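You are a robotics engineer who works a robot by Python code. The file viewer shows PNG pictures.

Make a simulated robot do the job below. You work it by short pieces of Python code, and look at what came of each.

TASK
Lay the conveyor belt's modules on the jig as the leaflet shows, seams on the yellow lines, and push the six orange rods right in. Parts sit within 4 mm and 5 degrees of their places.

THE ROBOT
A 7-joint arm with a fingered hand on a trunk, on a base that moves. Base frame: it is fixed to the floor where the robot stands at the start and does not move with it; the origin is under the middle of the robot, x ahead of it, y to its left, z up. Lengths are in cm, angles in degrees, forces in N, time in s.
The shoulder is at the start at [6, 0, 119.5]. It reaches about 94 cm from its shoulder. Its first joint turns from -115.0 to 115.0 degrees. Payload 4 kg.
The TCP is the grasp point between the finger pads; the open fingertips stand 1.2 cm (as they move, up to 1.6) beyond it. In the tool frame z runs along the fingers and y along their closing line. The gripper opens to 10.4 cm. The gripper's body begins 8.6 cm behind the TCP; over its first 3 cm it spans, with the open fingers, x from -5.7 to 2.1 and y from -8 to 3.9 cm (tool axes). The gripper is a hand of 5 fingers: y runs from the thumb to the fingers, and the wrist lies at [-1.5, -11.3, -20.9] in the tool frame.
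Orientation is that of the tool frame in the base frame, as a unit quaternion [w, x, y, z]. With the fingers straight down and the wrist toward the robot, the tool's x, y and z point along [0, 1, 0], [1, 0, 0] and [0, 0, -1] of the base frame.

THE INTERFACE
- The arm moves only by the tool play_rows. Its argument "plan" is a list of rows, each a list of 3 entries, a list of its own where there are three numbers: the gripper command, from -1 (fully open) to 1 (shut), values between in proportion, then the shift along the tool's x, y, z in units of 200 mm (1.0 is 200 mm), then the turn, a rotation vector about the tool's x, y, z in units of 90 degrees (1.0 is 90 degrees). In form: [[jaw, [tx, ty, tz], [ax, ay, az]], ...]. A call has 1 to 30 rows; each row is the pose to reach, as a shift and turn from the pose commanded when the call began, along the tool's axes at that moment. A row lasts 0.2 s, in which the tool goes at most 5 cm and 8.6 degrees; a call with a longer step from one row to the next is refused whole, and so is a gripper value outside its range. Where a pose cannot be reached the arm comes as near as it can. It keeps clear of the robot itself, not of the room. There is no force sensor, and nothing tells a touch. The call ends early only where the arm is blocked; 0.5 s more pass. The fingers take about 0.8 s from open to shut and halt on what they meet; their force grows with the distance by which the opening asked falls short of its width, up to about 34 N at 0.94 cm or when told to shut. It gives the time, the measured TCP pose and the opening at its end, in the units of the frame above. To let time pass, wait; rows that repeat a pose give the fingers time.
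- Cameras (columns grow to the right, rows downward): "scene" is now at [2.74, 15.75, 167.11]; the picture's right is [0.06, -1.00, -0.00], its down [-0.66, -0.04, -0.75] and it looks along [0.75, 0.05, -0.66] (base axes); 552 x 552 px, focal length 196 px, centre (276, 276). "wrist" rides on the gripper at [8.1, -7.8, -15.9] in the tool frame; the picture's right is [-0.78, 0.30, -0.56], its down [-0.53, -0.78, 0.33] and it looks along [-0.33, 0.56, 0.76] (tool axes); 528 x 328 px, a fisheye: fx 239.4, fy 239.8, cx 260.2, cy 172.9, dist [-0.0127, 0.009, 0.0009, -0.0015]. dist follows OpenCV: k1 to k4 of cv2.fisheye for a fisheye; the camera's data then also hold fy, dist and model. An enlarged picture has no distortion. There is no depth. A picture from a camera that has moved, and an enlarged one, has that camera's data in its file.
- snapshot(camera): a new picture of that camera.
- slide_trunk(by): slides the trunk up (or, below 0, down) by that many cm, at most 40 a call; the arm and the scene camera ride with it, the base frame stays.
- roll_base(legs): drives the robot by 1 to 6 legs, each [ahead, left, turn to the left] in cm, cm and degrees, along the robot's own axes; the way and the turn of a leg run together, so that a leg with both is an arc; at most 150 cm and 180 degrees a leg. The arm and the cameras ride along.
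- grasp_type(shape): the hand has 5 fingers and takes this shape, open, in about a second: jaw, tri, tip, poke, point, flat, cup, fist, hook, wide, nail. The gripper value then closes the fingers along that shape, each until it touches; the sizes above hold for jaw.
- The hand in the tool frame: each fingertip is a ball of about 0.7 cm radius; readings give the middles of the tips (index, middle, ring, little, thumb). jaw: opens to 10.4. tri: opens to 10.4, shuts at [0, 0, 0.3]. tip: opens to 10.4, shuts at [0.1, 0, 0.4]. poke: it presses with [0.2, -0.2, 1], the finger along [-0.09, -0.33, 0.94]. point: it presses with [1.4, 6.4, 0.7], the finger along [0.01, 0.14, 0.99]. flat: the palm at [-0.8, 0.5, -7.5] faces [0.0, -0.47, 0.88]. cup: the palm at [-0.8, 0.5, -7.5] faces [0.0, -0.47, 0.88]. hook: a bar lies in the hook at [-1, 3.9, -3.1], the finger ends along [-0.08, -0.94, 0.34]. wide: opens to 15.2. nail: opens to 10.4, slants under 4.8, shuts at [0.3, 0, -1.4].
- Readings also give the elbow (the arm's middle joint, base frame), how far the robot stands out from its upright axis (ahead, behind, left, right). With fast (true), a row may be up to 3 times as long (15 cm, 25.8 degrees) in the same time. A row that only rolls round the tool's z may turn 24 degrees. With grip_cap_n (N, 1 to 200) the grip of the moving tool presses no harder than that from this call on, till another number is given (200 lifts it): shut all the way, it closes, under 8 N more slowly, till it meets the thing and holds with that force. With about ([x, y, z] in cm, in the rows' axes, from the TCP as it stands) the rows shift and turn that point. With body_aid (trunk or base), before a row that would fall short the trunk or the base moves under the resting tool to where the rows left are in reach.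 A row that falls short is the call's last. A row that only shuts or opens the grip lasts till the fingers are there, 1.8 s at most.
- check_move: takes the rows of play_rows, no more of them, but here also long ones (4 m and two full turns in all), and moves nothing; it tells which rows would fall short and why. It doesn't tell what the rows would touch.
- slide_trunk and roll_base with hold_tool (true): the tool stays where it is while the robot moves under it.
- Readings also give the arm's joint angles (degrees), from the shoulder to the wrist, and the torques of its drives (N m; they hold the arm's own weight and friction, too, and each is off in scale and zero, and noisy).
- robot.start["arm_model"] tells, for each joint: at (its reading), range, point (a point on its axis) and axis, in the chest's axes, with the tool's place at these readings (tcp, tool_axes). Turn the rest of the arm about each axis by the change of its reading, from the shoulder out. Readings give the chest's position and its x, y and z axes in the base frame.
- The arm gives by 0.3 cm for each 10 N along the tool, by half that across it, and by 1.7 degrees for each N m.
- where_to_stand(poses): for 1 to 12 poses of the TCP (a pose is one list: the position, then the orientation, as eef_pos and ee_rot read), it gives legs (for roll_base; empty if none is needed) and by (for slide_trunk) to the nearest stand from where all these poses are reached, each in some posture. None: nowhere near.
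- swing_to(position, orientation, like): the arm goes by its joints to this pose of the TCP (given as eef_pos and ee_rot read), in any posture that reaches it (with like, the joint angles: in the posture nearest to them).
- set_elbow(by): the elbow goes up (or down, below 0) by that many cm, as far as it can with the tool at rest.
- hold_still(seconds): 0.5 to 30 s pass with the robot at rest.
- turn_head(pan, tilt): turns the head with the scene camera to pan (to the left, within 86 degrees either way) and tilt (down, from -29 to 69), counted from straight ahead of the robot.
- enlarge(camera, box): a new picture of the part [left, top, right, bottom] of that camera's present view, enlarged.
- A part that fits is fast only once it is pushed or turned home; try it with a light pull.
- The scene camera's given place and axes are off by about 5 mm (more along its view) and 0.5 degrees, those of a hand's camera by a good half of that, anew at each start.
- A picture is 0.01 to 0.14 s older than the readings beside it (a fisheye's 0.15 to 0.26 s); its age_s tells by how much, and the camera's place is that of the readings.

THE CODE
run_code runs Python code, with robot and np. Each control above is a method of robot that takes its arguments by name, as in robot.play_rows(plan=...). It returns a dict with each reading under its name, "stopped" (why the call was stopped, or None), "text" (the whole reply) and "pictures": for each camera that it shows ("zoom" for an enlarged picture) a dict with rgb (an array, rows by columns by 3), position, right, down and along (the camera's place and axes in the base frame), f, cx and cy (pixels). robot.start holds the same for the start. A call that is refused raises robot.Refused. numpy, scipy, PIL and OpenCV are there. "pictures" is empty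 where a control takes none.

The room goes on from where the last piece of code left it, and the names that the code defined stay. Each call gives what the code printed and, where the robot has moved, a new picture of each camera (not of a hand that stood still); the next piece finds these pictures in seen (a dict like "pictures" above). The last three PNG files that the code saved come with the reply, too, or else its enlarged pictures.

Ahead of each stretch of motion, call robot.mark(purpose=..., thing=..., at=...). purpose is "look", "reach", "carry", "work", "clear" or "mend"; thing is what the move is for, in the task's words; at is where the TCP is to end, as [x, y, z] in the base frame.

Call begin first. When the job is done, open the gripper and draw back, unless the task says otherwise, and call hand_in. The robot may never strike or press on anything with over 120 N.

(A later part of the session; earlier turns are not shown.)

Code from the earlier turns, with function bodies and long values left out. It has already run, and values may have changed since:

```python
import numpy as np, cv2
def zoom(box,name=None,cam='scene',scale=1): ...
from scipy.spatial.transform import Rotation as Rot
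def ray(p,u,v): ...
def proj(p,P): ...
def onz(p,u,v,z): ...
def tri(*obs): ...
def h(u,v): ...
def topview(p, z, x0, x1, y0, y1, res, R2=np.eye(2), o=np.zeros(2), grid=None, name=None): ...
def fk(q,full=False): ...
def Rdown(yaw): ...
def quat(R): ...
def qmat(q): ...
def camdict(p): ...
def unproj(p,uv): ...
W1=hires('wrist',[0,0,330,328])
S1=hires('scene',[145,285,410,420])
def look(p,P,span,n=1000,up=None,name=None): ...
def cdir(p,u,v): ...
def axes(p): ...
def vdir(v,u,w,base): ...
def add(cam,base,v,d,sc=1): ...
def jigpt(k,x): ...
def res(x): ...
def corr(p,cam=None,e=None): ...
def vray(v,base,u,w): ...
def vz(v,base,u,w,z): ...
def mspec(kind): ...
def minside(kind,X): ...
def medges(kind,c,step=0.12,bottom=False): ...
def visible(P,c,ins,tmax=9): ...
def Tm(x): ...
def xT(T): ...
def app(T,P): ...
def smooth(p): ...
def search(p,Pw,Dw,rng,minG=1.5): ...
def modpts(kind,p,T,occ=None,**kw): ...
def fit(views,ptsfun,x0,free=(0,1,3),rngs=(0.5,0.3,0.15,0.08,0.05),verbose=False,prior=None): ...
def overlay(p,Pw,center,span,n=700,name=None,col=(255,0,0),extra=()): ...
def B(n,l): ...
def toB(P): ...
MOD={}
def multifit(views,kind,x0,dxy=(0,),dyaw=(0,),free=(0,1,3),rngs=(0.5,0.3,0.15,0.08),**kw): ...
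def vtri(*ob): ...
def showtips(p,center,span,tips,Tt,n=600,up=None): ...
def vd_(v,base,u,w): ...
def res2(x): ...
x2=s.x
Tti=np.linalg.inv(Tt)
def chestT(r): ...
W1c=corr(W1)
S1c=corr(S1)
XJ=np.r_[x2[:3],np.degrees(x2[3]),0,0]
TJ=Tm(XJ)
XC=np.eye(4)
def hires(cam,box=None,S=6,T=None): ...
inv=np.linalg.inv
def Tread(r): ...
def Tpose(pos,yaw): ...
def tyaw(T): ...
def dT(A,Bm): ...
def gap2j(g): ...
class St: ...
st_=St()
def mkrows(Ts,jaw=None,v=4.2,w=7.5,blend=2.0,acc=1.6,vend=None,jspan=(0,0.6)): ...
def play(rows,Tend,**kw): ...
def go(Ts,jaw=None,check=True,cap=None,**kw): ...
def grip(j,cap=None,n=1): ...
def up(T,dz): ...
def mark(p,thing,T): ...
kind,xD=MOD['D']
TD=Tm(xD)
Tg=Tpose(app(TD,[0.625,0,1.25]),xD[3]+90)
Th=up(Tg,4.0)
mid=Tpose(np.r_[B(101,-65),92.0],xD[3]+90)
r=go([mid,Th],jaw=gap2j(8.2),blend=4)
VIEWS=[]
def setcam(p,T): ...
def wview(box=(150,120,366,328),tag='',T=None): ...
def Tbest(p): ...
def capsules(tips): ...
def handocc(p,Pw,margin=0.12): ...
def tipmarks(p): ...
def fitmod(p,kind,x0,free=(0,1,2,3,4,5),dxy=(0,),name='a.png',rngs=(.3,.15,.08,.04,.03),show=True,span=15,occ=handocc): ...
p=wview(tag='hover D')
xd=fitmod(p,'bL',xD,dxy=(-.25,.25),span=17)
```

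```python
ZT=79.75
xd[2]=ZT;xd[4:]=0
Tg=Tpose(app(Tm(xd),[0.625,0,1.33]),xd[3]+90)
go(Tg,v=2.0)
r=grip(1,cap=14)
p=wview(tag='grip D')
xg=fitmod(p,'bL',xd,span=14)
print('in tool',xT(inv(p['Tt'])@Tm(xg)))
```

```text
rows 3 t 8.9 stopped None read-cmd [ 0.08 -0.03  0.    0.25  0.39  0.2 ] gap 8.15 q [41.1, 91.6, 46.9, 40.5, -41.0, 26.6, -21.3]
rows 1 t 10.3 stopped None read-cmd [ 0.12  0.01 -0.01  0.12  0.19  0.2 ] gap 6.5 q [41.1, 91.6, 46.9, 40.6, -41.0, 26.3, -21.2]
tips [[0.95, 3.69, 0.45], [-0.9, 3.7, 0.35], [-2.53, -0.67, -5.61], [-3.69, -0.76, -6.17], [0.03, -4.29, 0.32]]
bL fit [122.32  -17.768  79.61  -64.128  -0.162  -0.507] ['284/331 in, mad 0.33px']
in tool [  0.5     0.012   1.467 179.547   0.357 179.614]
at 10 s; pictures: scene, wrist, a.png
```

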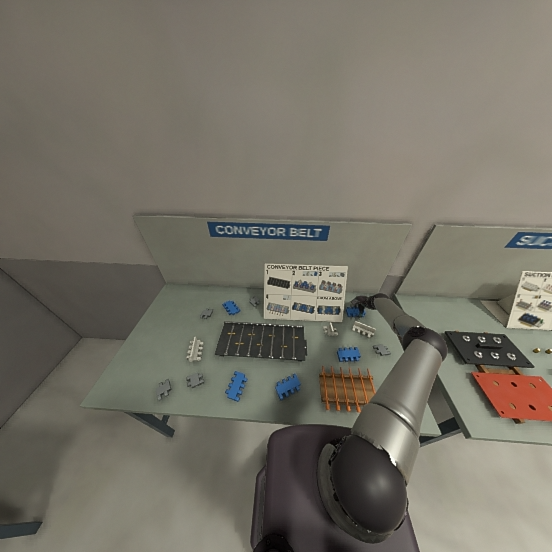

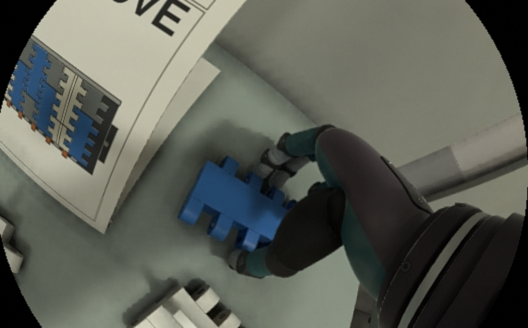

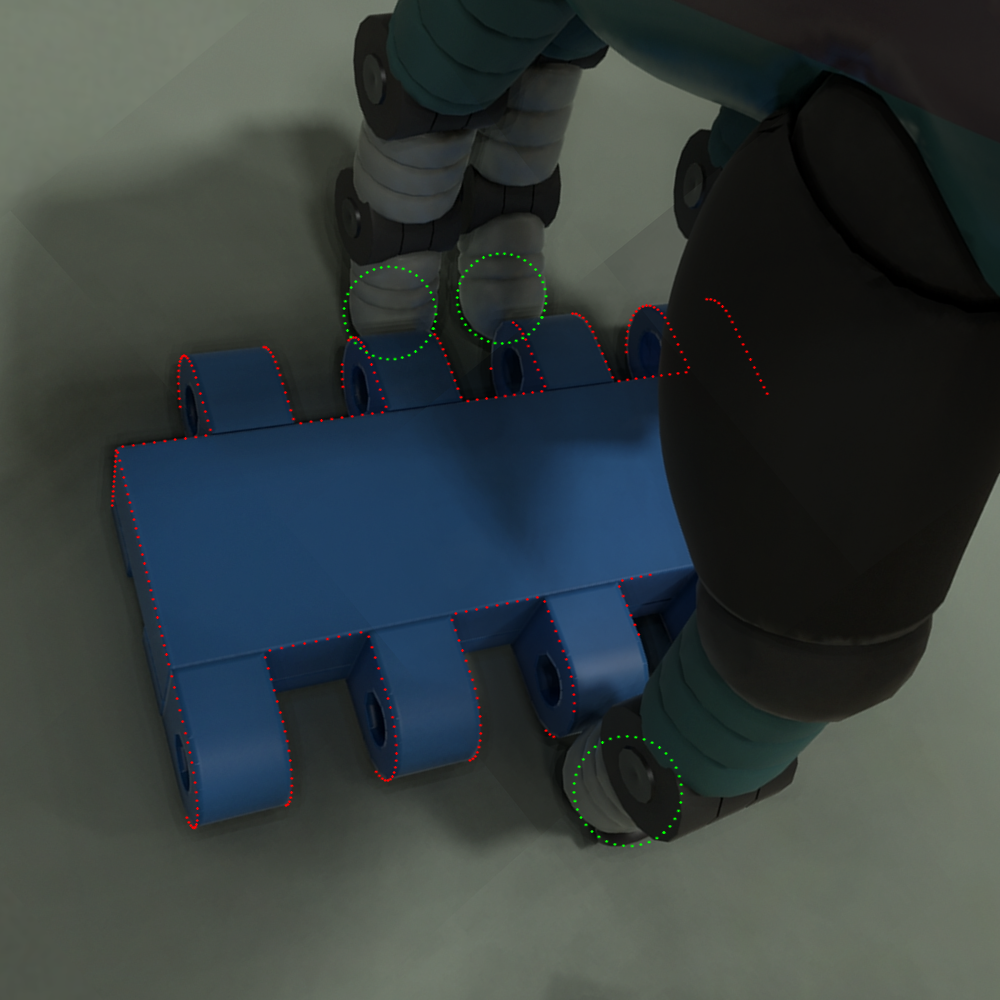

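```python
def slot(row,pos):
    a={'Lf':-2.5,'Lb':2.5,'Sf':-5.0,'Sb':5.0}[pos];return np.array([a,(4-row)*5.0,0])
def Tslot(row,pos,flip=False,TJ_=None):
    return (TJ if TJ_ is None else TJ_)@Tm(np.r_[slot(row,pos),180 if flip else 0])
def toolfor(Tin,row,pos,yaw_b,TJ_=None):
    """tool pose that puts the held module on its slot, tool yaw near yaw_b (bench)"""
    c=[Tslot(row,pos,f,TJ_)@inv(Tin) for f in(False,True)]
    return min(c,key=lambda T:abs((tyaw(T)-23.4-yaw_b+180)%360-180))
def PB(n,l,z,yaw): return Tpose(np.r_[B(n,l),z],yaw+23.4)
Tin=Tm([0.62,-0.15,1.25,179.5,0,180])
Tp=toolfor(Tin,4,'Lb',90);print(toB(Tp[:3,3]),tyaw(Tp)-23.4)
Th=up(Tp,2.3)
c0=toB(st_.T[:3,3]);y0=tyaw(st_.T)-23.4
mark('carry','long blue module',Tp)
r=go([up(st_.T,5),PB(100,-65,91,y0),PB(88,-54,93,25),PB(85,-24,93,85),up(Th,2.5),Th],blend=3.5)
```

```text
[ 85.328 -14.994  85.666] 89.53837887080365
rows 20 t 15.7 stopped None read-cmd [ 0.01  0.02  0.07 -0.16  0.2  -0.21] gap 5.98 q [23.0, 85.5, 66.5, 82.0, -50.7, 39.4, -52.0]
at 16 s; pictures: scene, wrist
```

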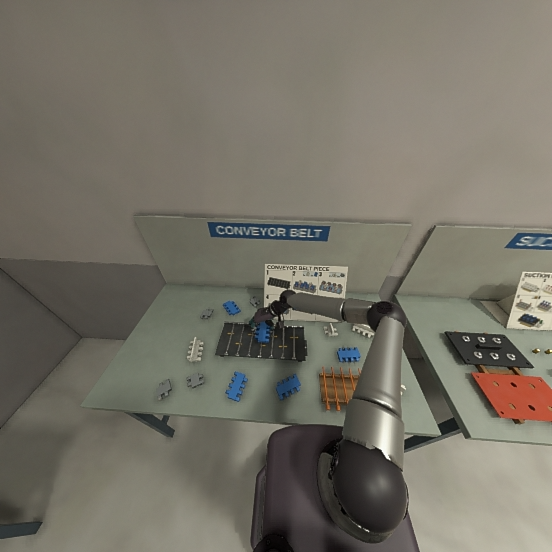

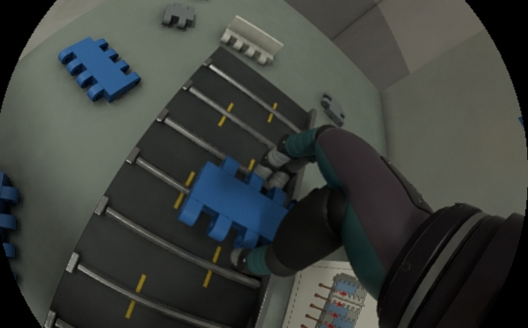

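```python
p=wview(box=(100,90,366,328),tag='hover place D')
xm=fitmod(p,'bL',xT(p['Tt']@Tm([0.5,0,1.46,179.5,0,180])),dxy=(-.15,.15),span=24)
print('in tool',xT(inv(p['Tt'])@Tm(xm)));print(p['tips'])
RJ=TJ[:2,:2]
topview(p,TJ[2,3],-10,10,-10,17,0.02,R2=RJ,o=TJ[:2,3],grid=2.5,name='b.png');
```

```text
bL fit [83.831 20.002 86.479 23.065 -1.072  1.752] ['270/310 in, mad 0.43px']
in tool [   0.454    0.046    1.526  179.668    1.319 -178.183]
[[ 0.97  3.44  0.31]
 [-0.98  3.47  0.36]
 [-2.5  -0.51 -6.46]
 [-3.73 -0.51 -7.03]
 [-0.02 -4.02  0.28]]
at 16 s; pictures: a.png, b.png
```

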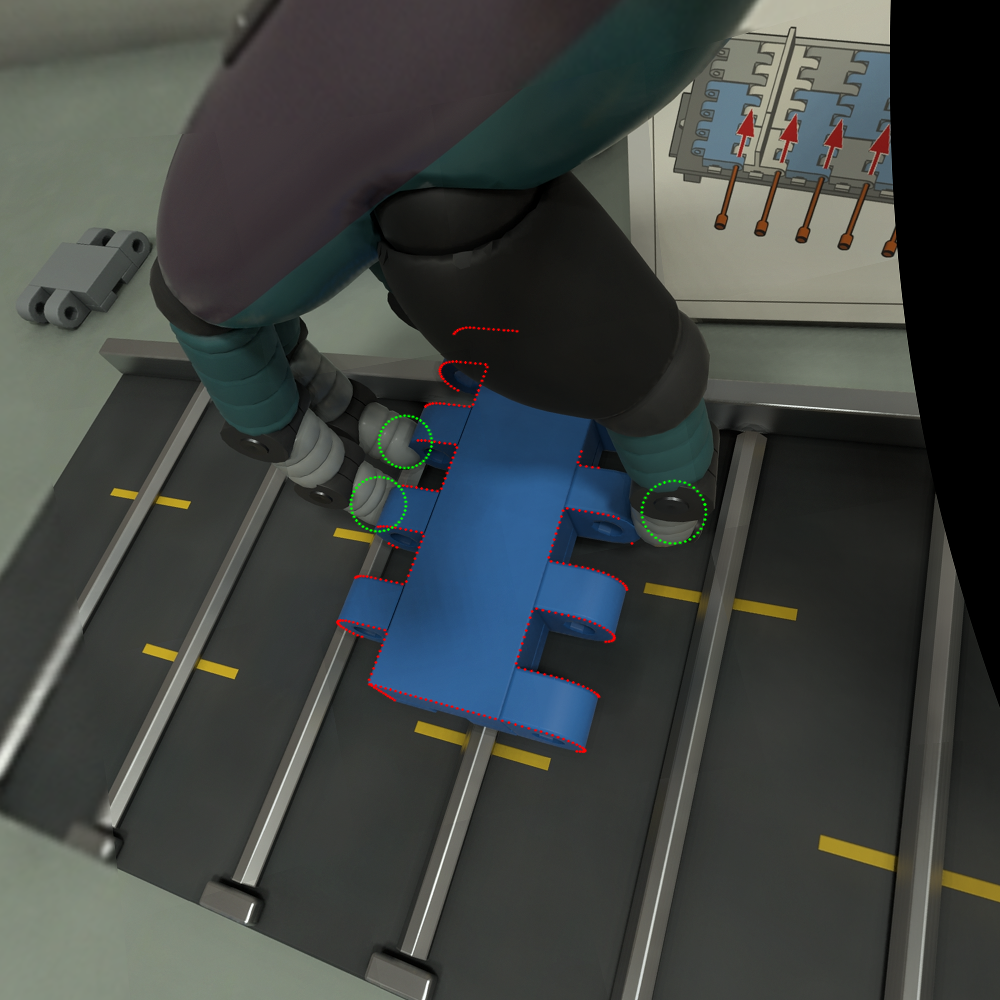

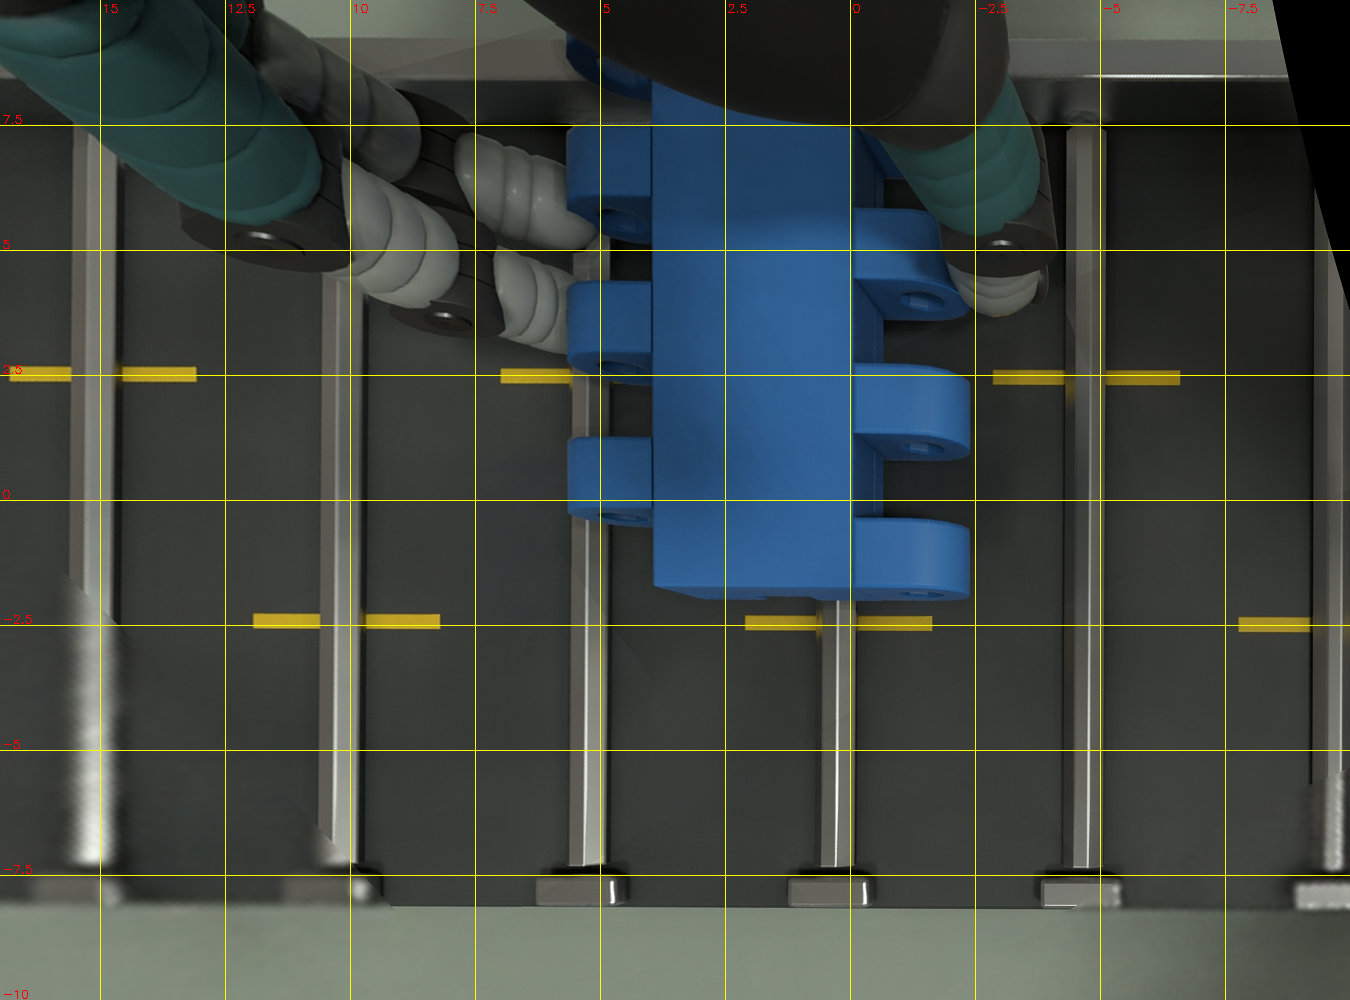

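```python
JD=dict(yw=0.15,yl=1.9,sp=2.5,P=5.0)
PLACED={}   # (row,pos) -> (kind, pose in jig frame)
def sampleseg(segs,step=0.08,m=0.04):
    P=[];D=[]
    for a,b in segs:
        a=np.array(a,float);b=np.array(b,float);L=np.linalg.norm(b-a);d=(b-a)/L
        for t in np.linspace(m,L-m,max(int(L/step),3)): P.append(a+d*t);D.append(d)
    return np.array(P),np.array(D)
def yellow():
    S=[]
    for i in range(1,8):
        a=JD['sp']*(1 if i%2 else -1);b=(4-i)*JD['P']
        for s in(1,-1):
            for q in(1,-1): S.append(((a+q*JD['yw'],b+s*0.85,0),(a+q*JD['yw'],b+s*JD['yl'],0)))
            for _ in range(2): S.append(((a-JD['yw'],b+s*JD['yl'],0),(a+JD['yw'],b+s*JD['yl'],0)))
    return sampleseg(S)
def inbox(p,Pw,box):
    uv=proj(p,Pw)/6;return (uv[:,0]>box[0]+1)&(uv[:,0]<box[2]-1)&(uv[:,1]>box[1]+1)&(uv[:,1]<box[3]-1)&(np.hypot(uv[:,0]-260,uv[:,1]-173)<255)
def modocc(p,Pw,mods):
    ok=np.ones(len(Pw),bool)
    for kind,T in mods:
        Ti=inv(T);P=app(Ti,Pw);c=app(Ti,p['position']);d=c-P;d/=np.linalg.norm(d,axis=1)[:,None]
        tc=np.clip(-(P*d).sum(1),0,None);near=np.linalg.norm(P+d*tc[:,None],axis=1)<7
        if near.any():
            ts=np.arange(0.1,14,0.1);ok[near]&=~minside(kind,P[near][:,None]+d[near][:,None]*ts[None,:,None]).any(1)
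    return ok
def jigpts(p,T,mods=(),box=(100,90,366,328)):
    P,D=yellow();Pw=app(T,P);ok=handocc(p,Pw,0.25)&modocc(p,Pw,mods)
    if p['cam']=='wrist': ok&=inbox(p,Pw,box)
    return P[ok],D[ok]
held=[('bL',Tm(xm))]
xj,s_=fit([p],lambda p,T:jigpts(p,T,held),XJ+[-.08,.18,-.2,0,0,0],free=range(6),rngs=(.2,.1,.05,.03));print(xj,XJ,s_)
print('module in jig',xT(inv(Tm(xj))@Tm(xm)))
overlay(p,app(Tm(xj),jigpts(p,Tm(xj),held)[0]),xj[:3],22,1200,'a.png')
topview(p,xj[2],-9,-1,-7,3,0.008,R2=Tm(xj)[:2,:2],o=xj[:2],grid=1,name='b.png');
```

```text
[81.402 19.085 84.147 23.211  0.195 -0.127] [81.459 18.753 84.416 23.438  0.     0.   ] ['332/332 in, mad 0.11px']
module in jig [ 2.586 -0.12   2.341 -0.148 -1.266  1.879]
at 16 s; pictures: a.png, b.png
```

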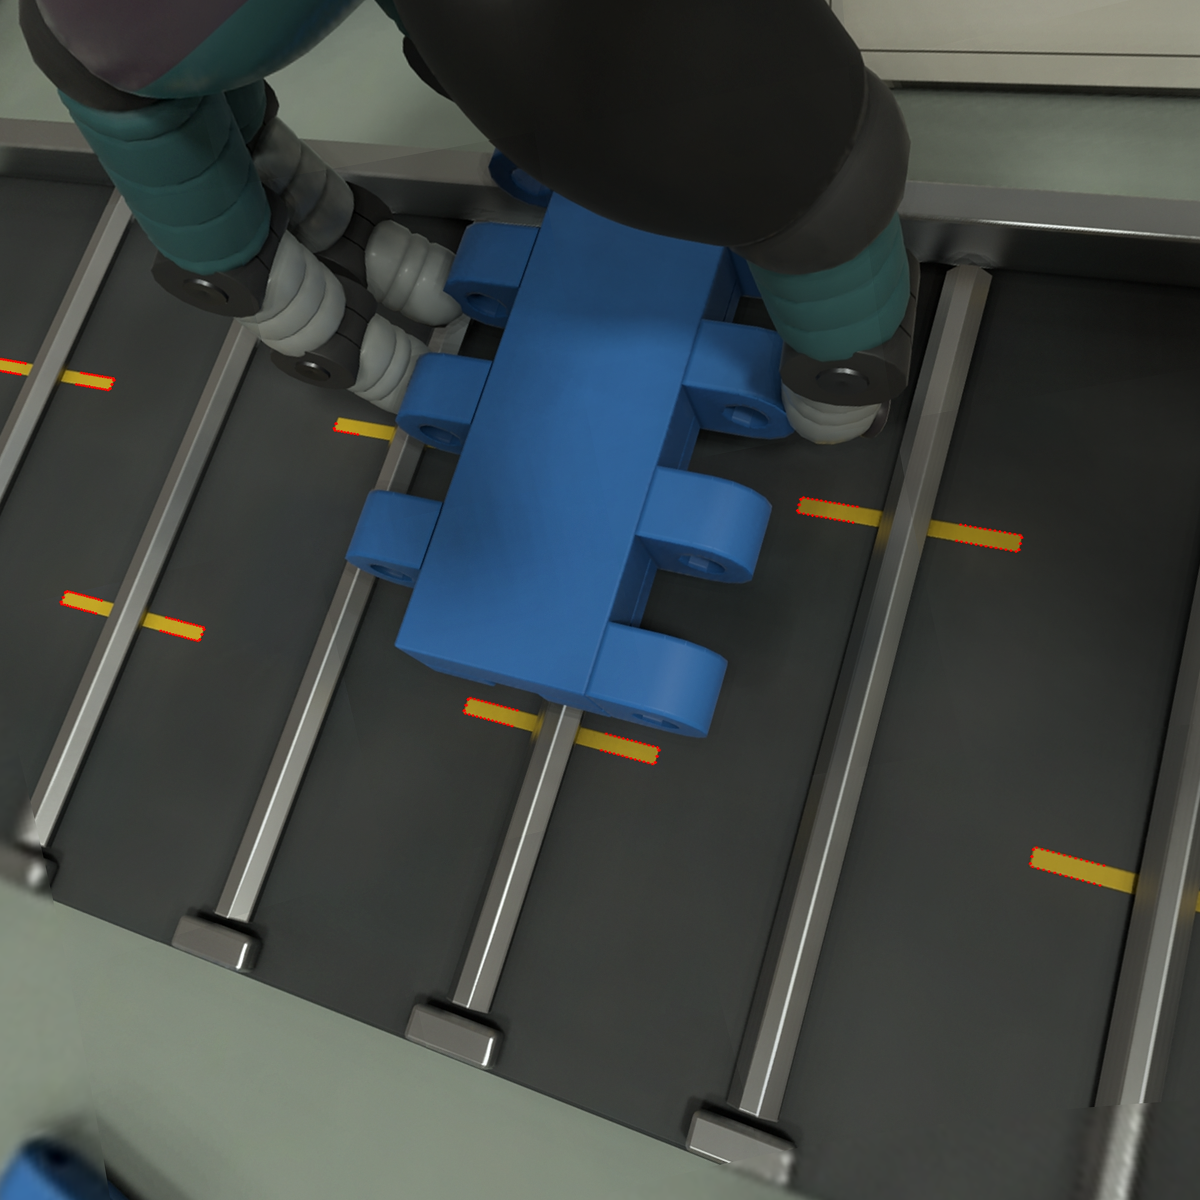

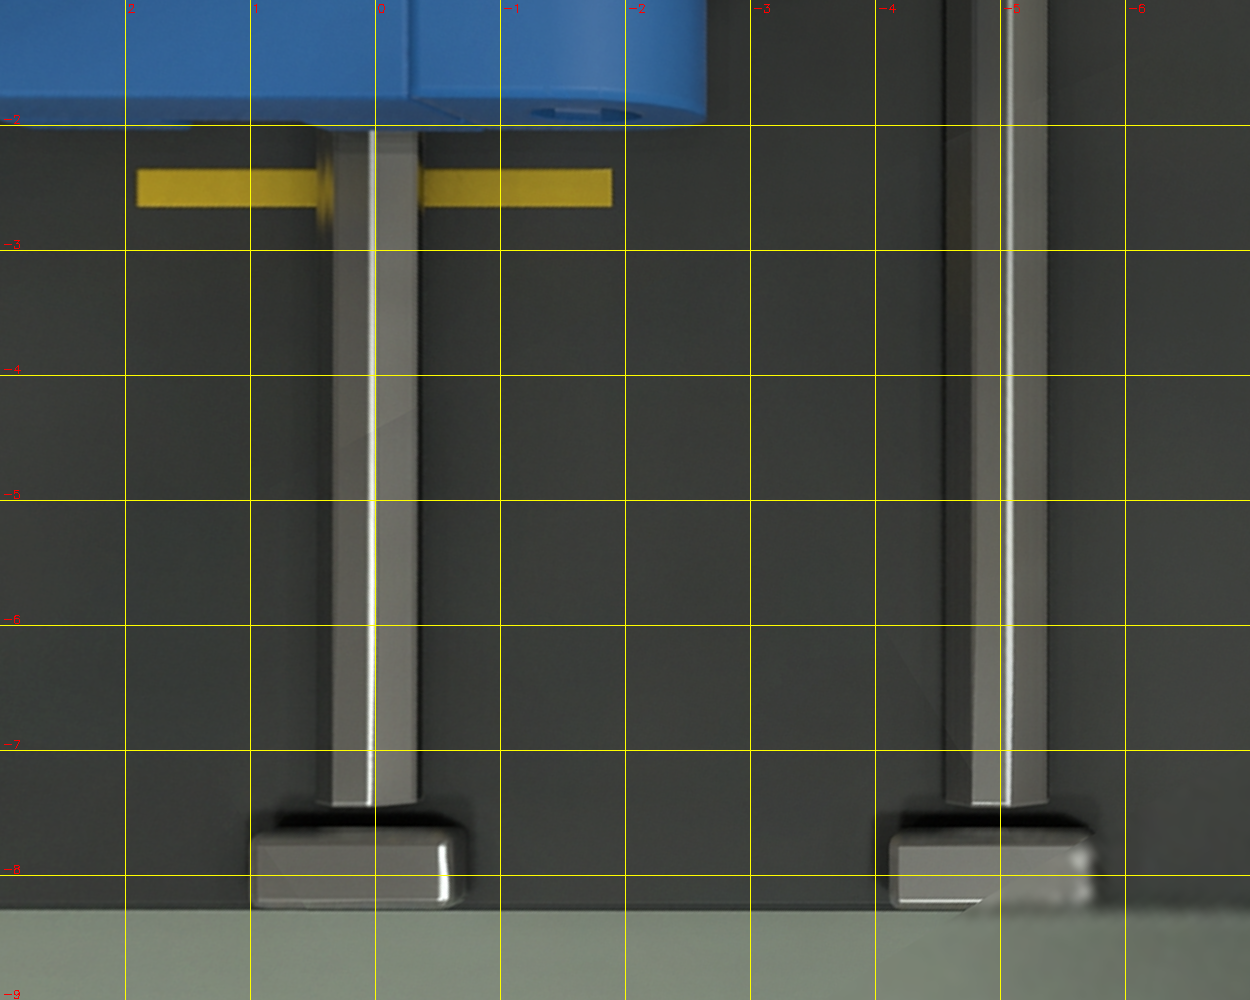

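```python
XC[:3,3]-=0.38*np.array([-0.42,0.42,0.8])
def corrected(p,xm,xj,row,pos,dz=0,da=0,db=0):
    """command pose that brings the held module to its slot"""
    Tin=inv(p['Tt'])@Tm(xm);Tj=Tm(xj)@Tm([da,db,dz,0])
    Tn=toolfor(Tin,row,pos,tyaw(p['Tt'])-23.4,Tj)
    return p['Tcmd']@inv(p['Tt'])@Tn
def measure_place(p,kind,Tin,xj0,box=(100,90,366,328),show=True):
    xm=fitmod(p,kind,xT(p['Tt']@Tin),dxy=(0,),span=20,show=False,rngs=(.25,.12,.06,.04,.03))
    mods=[(kind,Tm(xm))]+[(k,Tm(xj0)@T) for k,T in PLACED.values()]
    xj,s_=fit([p],lambda p,T:jigpts(p,T,mods,box),xj0,free=(0,1,3),rngs=(.28,.15))
    xj,s_=fit([p],lambda p,T:jigpts(p,T,mods,box),xj,free=range(6),rngs=(.15,.1,.05,.03));print('jig',xj,s_)
    print('module in jig',xT(inv(Tm(xj))@Tm(xm)),'in tool',xT(inv(p['Tt'])@Tm(xm)))
    if show: overlay(p,app(Tm(xm),modpts(kind,p,Tm(xm),occ=handocc)[0]),xm[:3],22,1100,'a.png',extra=[(app(Tm(xj),jigpts(p,Tm(xj),mods,box)[0]),(0,255,255))])
    return xm,xj
T1=corrected(p,xm,xj,4,'Lb',dz=1.6);T2=corrected(p,xm,xj,4,'Lb',dz=0.0)
print(dT(st_.T,T1),dT(st_.T,T2))
Tin=inv(p['Tt'])@Tm(xm);Tin[:3,3]-=0.38*np.array([-0.42,0.42,0.8])
go([T1,T2],v=0.7,w=1.5,blend=0.4,vend=0.3)
p=wview(box=(100,90,366,328),tag='down D')
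XJ=np.array([81.43,18.85,84.42,23.3,0,0])
xm,xj=measure_place(p,'bL',Tin,XJ)
```

```text
[-0.114  0.136 -0.751 -2.227  0.418  0.125] [-0.112  0.135 -2.351 -2.227  0.418  0.125]
rows 4 t 17.1 stopped None read-cmd [ 0.03  0.04  0.16  0.16 -0.02  0.14] gap 6.0 q [21.2, 87.6, 65.6, 79.4, -52.1, 40.4, -52.0]
bL fit [83.605 19.887 84.502 23.724  0.625  0.407] ['285/320 in, mad 0.41px']
jig [81.294 18.941 84.442 23.173  0.154 -0.133] ['264/264 in, mad 0.11px']
module in jig [ 2.497 -0.04   0.067  0.552  0.47   0.539] in tool [   0.646   -0.104    1.208  179.48     0.569 -177.856]
at 17 s; pictures: scene, wrist, a.png
```

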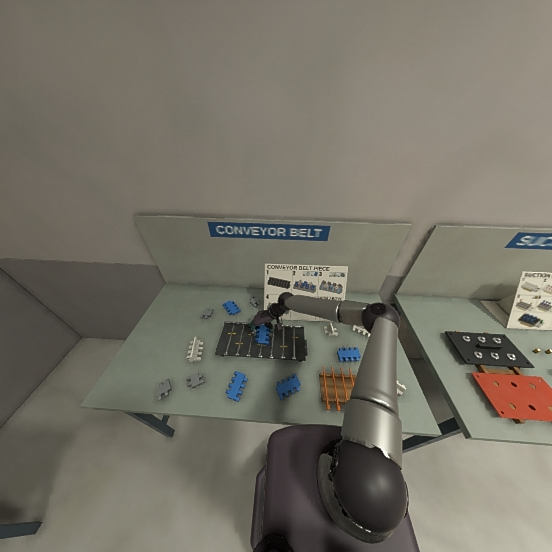

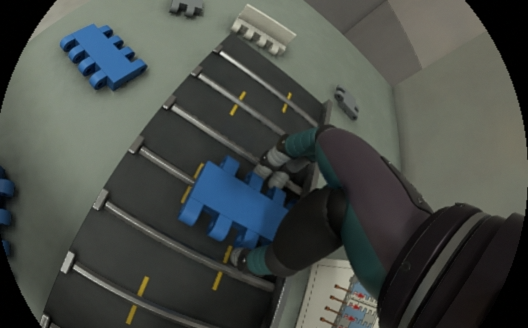

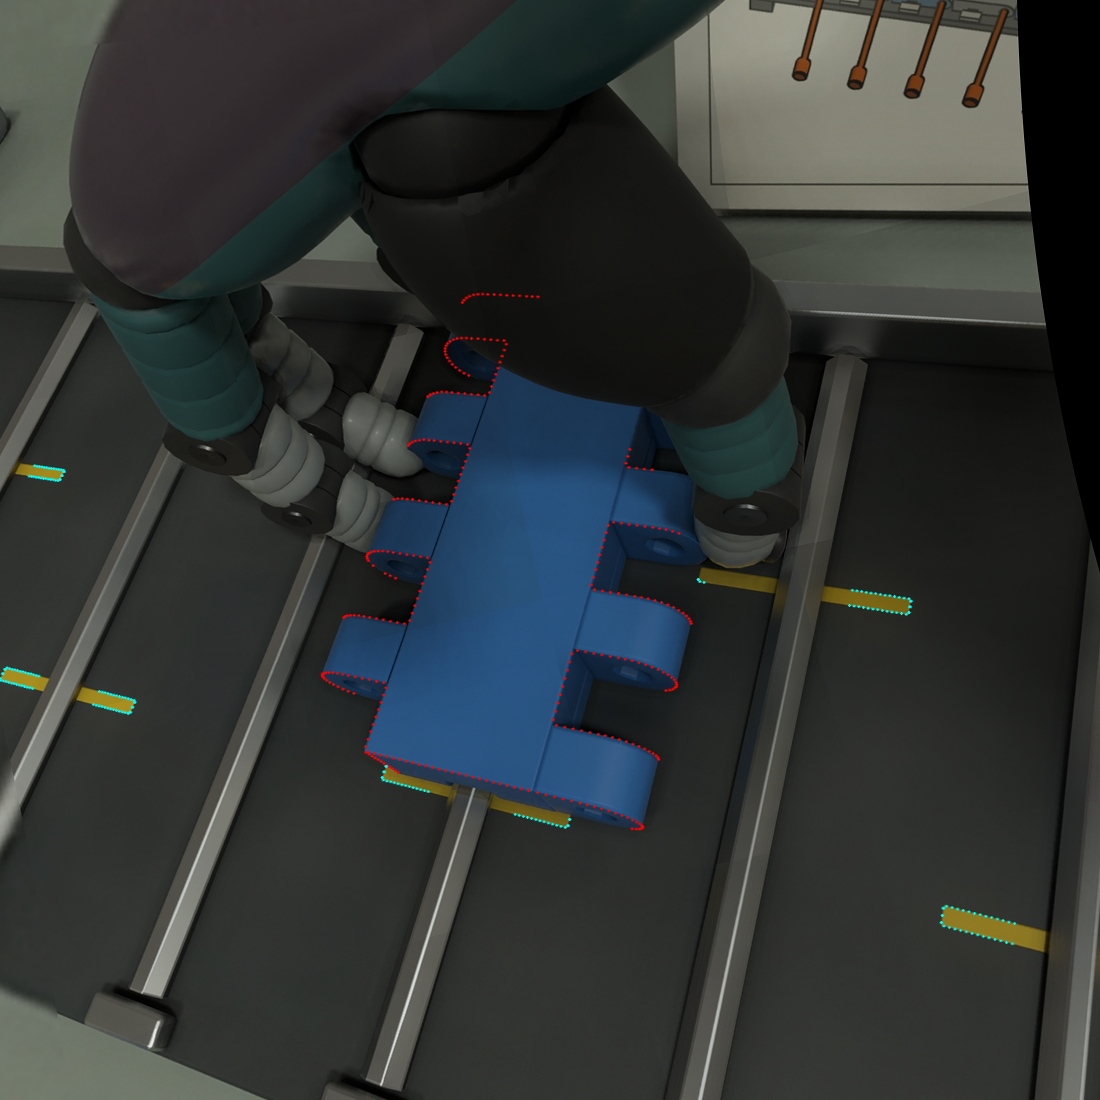

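```python
PLACED[(4,'Lb')]=('bL',Tm([2.5,-0.02,0,0.3]))
mark('clear','long blue module',up(st_.T,4))
grip(gap2j(7.15))
kind,xC=MOD['C'];xC=xC.copy();xC[2]=ZT=79.95
Tg=Tpose(app(Tm(xC),[0.625,0,1.3]),xC[3]+90);Th=up(Tg,4.5)
mark('reach','long blue module',Tg)
c0=toB(st_.T[:3,3])
go([up(st_.T,4.5),PB(83,-28,92,65),PB(80.5,-52,91,10),Th],jaw=gap2j(7.5),blend=3,jspan=(0.2,0.6))
p=wview(box=(120,120,340,328),tag='hover C')
xc=fitmod(p,'bL',xC,dxy=(-.25,.25),span=20)
print('in tool',xT(inv(p['Tt'])@Tm(xc)),p['tips'])
```

```text
rows 1 t 18.6 stopped None read-cmd [0.05 0.02 0.18 0.38 0.03 0.14] gap 6.97 q [21.3, 87.6, 65.6, 79.4, -52.0, 40.4, -52.1]
tips [[0.9, 4.12, 0.46], [-0.87, 4.08, 0.32], [-2.46, -0.4, -6.59], [-3.73, -0.51, -7.03], [-0.02, -4.41, 0.36]]
rows 16 t 22.9 stopped None read-cmd [ 0.06  0.13  0.09 -0.1   0.06  0.09] gap 7.44 q [48.3, 55.4, 20.2, 111.9, -37.0, -15.4, -8.1]
bL fit [ 95.264 -19.068  79.952 -60.586  -0.083  -0.294] ['359/381 in, mad 0.47px']
in tool [   0.705    0.068    5.842 -179.927    0.025  179.805] [[ 0.94  4.42  0.46]
 [-0.91  4.37  0.41]
 [-2.52 -0.67 -5.51]
 [-3.69 -0.76 -6.16]
 [ 0.07 -4.4   0.35]]
at 23 s; pictures: scene, wrist, a.png
```

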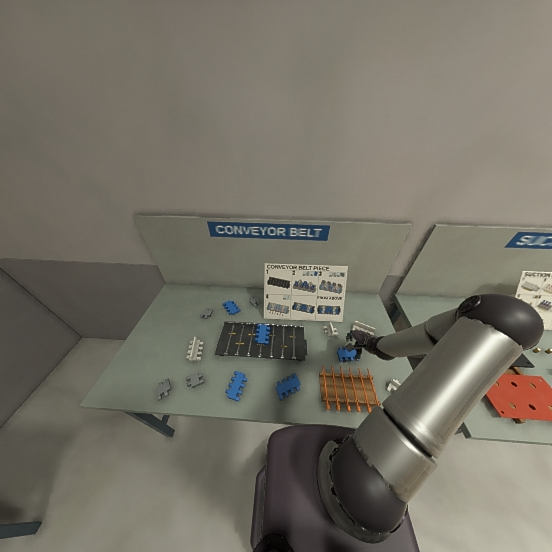

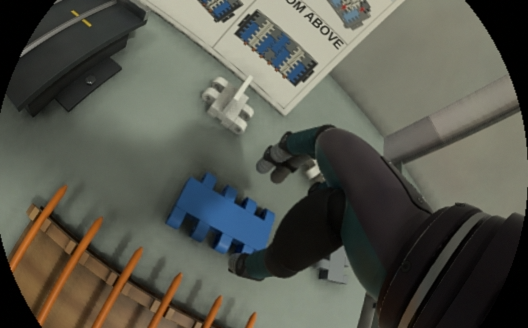

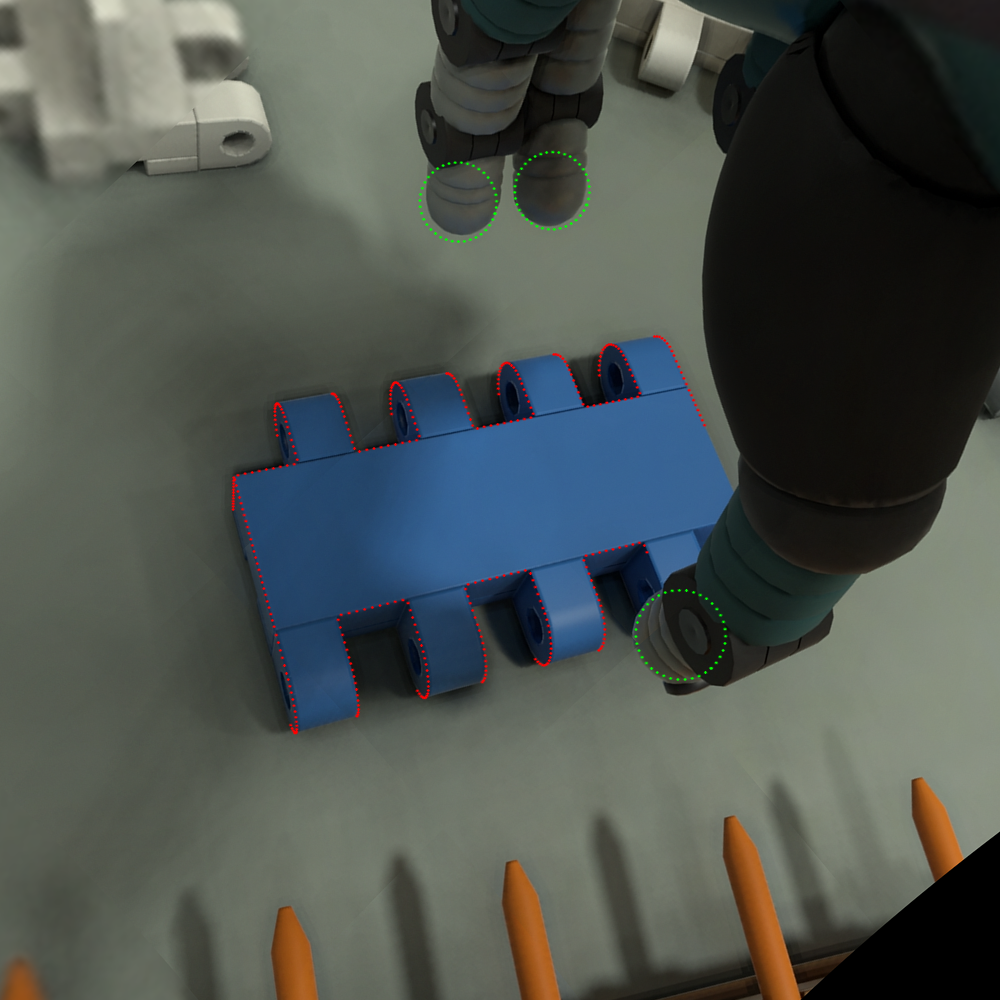

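```python
vv=look(p,xc[:3]+[0,0,1.5],20,1000)
for uv in[(287,907),(514,861),(731,817),(919,779)]:
    P=onz(vv,*uv,83.15);print('rod tip in tool',app(inv(p['Tt']),P),toB(P))
def graspT(p,x,loc,yawoff):
    """command pose for the grasp, from the fit x in view p"""
    x=np.array(x);x[4:]=0
    Tg=Tpose(app(Tm(x),loc),x[3]+yawoff)
    Tc=Tg.copy();Tc[:3,3]+=p['Tcmd'][:3,3]-p['Tt'][:3,3]
    dy=tyaw(p['Tcmd'])-tyaw(p['Tt'])
    Tc[:3,:3]=Rdown(x[3]+yawoff+0.5*dy)
    return Tc,inv(Tg)@Tm(x)
Tg,Tin=graspT(p,xc,[0.625,0,1.3],90);print(dT(st_.T,Tg))
go(Tg,v=2.0)
r=grip(1,cap=11)
Tp=toolfor(Tin,7,'Lf',90,Tm(XJ));Th=up(Tp,2.2)
mark('carry','long blue module',Tp)
r=go([up(st_.T,7),PB(80,-48,92,30),up(Th,3.5),Th],blend=3)
p=wview(box=(100,60,366,328),tag='hover place C')
xm,xj=measure_place(p,'bL',Tin,XJ,box=(100,60,366,328));print(p['tips'])
```

```text
rod tip in tool [ 6.74  -6.32   2.649] [ 72.869 -50.006  83.15 ]
rod tip in tool [ 3.157 -6.719  2.653] [ 72.852 -53.611  83.15 ]
rod tip in tool [-0.685 -7.147  2.658] [ 72.835 -57.477  83.15 ]
rod tip in tool [-4.401 -7.562  2.662] [ 72.816 -61.216  83.15 ]
[ 0.013  0.093 -4.543  0.     0.    -0.027]
rows 4 t 24.2 stopped None read-cmd [ 0.01  0.05  0.06 -0.1   0.06  0.12] gap 7.44 q [45.1, 62.3, 16.3, 108.6, -35.4, -20.2, -10.2]
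rows 1 t 25.5 stopped None read-cmd [-0.03  0.05  0.08 -0.04  0.16 -0.04] gap 6.11 q [45.1, 62.3, 16.3, 108.7, -35.4, -20.1, -10.2]
tips [[0.89, 3.71, 0.32], [-0.92, 3.8, 0.37], [-2.56, -0.73, -5.92], [-3.54, -0.77, -6.49], [0.02, -3.79, 0.37]]
rows 16 t 29.2 stopped None read-cmd [ 0.05  0.04 -0.05 -0.07  0.34  0.02] gap 5.95 q [48.2, 86.4, 69.2, 97.2, -54.3, 45.1, -61.0]
bL fit [85.151  4.161 86.481 22.546 -1.336 -0.168] ['277/319 in, mad 0.54px']
jig [81.387 18.914 84.178 23.237  0.153 -0.139] ['224/230 in, mad 0.09px']
module in jig [ -2.367 -15.047   2.26   -0.695  -1.488  -0.026] in tool [   0.539    0.028    1.417 -179.231    1.674  179.767]
[[ 0.89  3.71  0.32]
 [-0.92  3.69  0.34]
 [-2.45 -0.43 -6.59]
 [-3.61 -0.6  -7.14]
 [ 0.11 -3.83  0.34]]
at 29 s; pictures: scene, wrist, a.png
```

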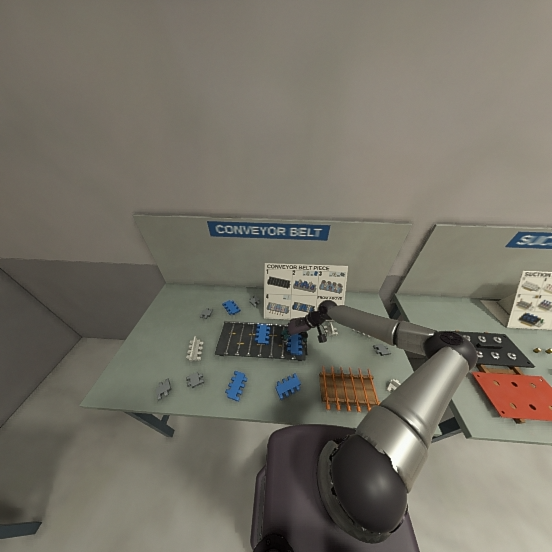

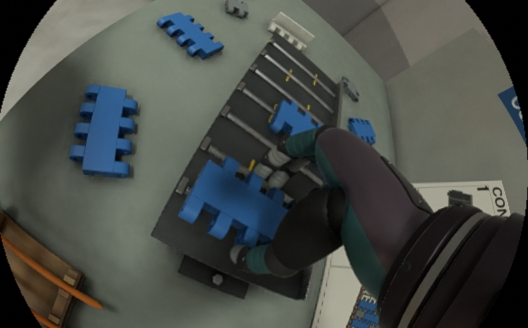

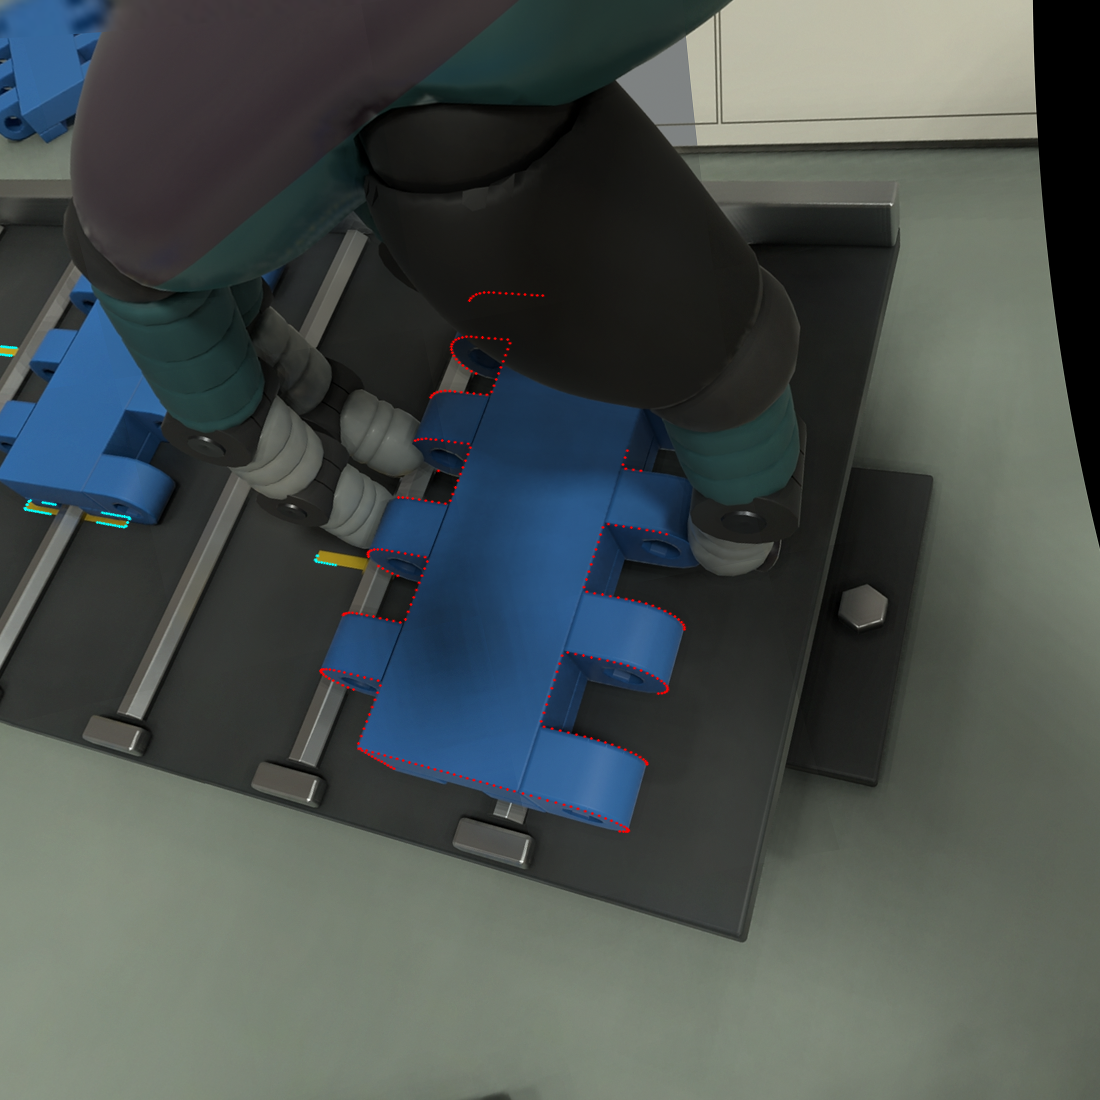

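```python
JD.update(front=-8.27,ribend=-7.4)
def jigedges(c):
    P,D=yellow();S=[];cl=[0]*len(P)
    for i in range(1,8):
        b=(4-i)*5.0;tn=(c[1]-b)/max(c[2],1)
        for s in(1,-1):
            if s*tn>-0.7: S.append(((-7.2,b+s*.4,.15),(7.0,b+s*.4,.15)))
            S.append(((-7.2,b+s*.15,.4),(7.0,b+s*.15,.4)))
    P2,D2=sampleseg(S,0.35);cl+=[1]*len(P2)
    S=[((JD['front'],b0+1.4,0),(JD['front'],b0+3.6,0)) for b0 in np.arange(-15,15,5.)]+[((JD['front'],16.4,0),(JD['front'],19.5,0)),((JD['front'],-19.5,0),(JD['front'],-16.4,0))]
    if c[0]>-8.3: P3,D3=sampleseg(S,0.12)
    else: P3,D3=np.zeros((0,3)),np.zeros((0,3))
    cl+=[2]*len(P3)
    return np.vstack([P,P2,P3]),np.vstack([D,D2,D3]),np.array(cl)
def jigpts(p,T,mods=(),box=(100,90,366,328),placed=True):
    P,D,cl=jigedges(app(inv(T),p['position']));Pw=app(T,P);ok=handocc(p,Pw,0.25)&modocc(p,Pw,mods)
    if p['cam']=='wrist': ok&=inbox(p,Pw,box)
    jigpts.cl=cl[ok];return P[ok],D[ok]
def clres(p,T,mods,box):
    P,D=jigpts(p,T,mods,box);Pw=app(T,P);q,n,ok,g=search(p,Pw,D@T[:3,:3].T,5);r_=((q-proj(p,Pw))*n).sum(1)
    for c in range(3):
        m=(jigpts.cl==c)&ok
        if m.any(): print(' class',c,m.sum(),'median',np.median(r_[m]).round(2),'mad',np.median(abs(r_[m])).round(2))
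box=(100,60,366,328)
mods=[('bL',Tm(xm))]+[(k,Tm(xj)@T) for k,T in PLACED.values()]
clres(p,Tm(xj),mods,box)
xj2,s_=fit([p],lambda p,T:jigpts(p,T,mods,box),xj,free=range(6),rngs=(.06,.04,.03));print(xj2,s_);clres(p,Tm(xj2),mods,box)
print('module in jig',xT(inv(Tm(xj2))@Tm(xm)))
overlay(p,app(Tm(xj2),jigpts(p,Tm(xj2),mods,box)[0]),app(Tm(xj2),[-3,-10,0]),22,1200,'a.png')
pv=[v for v in VIEWS if v['tag']=='down D'][0];xv=np.array([81.294,18.941,84.442,23.173,0.154,-0.133]);clres(dict(pv),Tm(xv),[('bL',Tm([83.605,19.887,84.502,23.724,0.625,0.407]))],(100,90,366,328))
```

```text
class 0 208 median -0.01 mad 0.08
 class 1 414 median -0.38 mad 0.46
[81.382 18.895 84.206 23.216  0.132 -0.208] ['613/641 in, mad 0.21px']
 class 0 209 median -0.02 mad 0.1
 class 1 412 median -0.06 mad 0.32
module in jig [ -2.349 -15.034   2.215  -0.676  -1.466   0.042]
 class 0 264 median 0.02 mad 0.11
 class 1 444 median -0.3 mad 0.52
 class 2 38 median -0.19 mad 0.19
at 29 s; pictures: a.png
```

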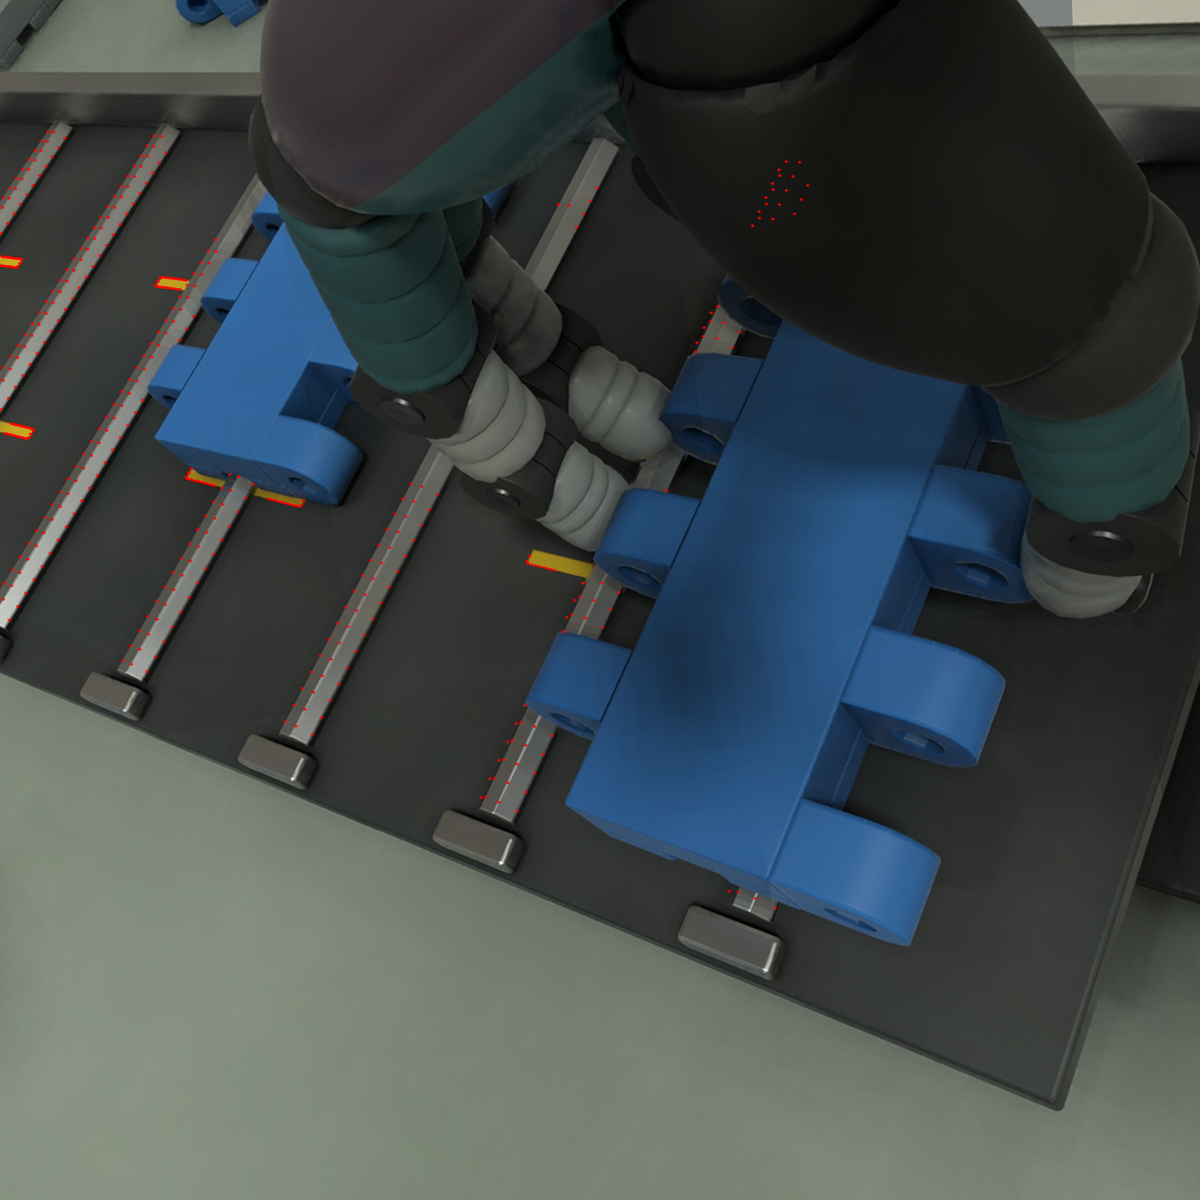

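```python
def lower(p,xm,xj,row,pos,z1=1.7,z2=-0.03,v=0.7,**kw):
    T1=corrected(p,xm,xj,row,pos,dz=z1,**kw);T2=corrected(p,xm,xj,row,pos,dz=z2,**kw);print('corr',dT(st_.T,T2))
    go([T1,T2],v=v,w=1.5,blend=0.3,vend=0.3)
    return inv(p['Tt'])@Tm(xm)
xj=(xj+xj2)/2
Tin=lower(p,xm,xj,7,'Lf')
p=wview(box=box,tag='down C')
xm,xj=measure_place(p,'bL',Tin,xj,box=box)
```

```text
corr [-0.104 -0.004 -2.283 -0.585  1.359  0.679]
rows 4 t 30.5 stopped None read-cmd [-0.03  0.07  0.26  0.1  -0.17 -0.44] gap 5.99 q [47.3, 88.6, 68.1, 95.3, -54.8, 45.5, -62.2]
bL fit [85.006  4.144 84.393 22.959 -0.253 -0.19 ] ['282/321 in, mad 0.49px']
jig [81.383 18.922 84.422 22.999  0.027 -0.238] ['568/603 in, mad 0.23px']
module in jig [ -2.439 -15.018  -0.092  -0.041  -0.28    0.048] in tool [   0.531    0.004    1.388 -179.418    1.534  179.79 ]
at 31 s; pictures: scene, wrist, a.png
```

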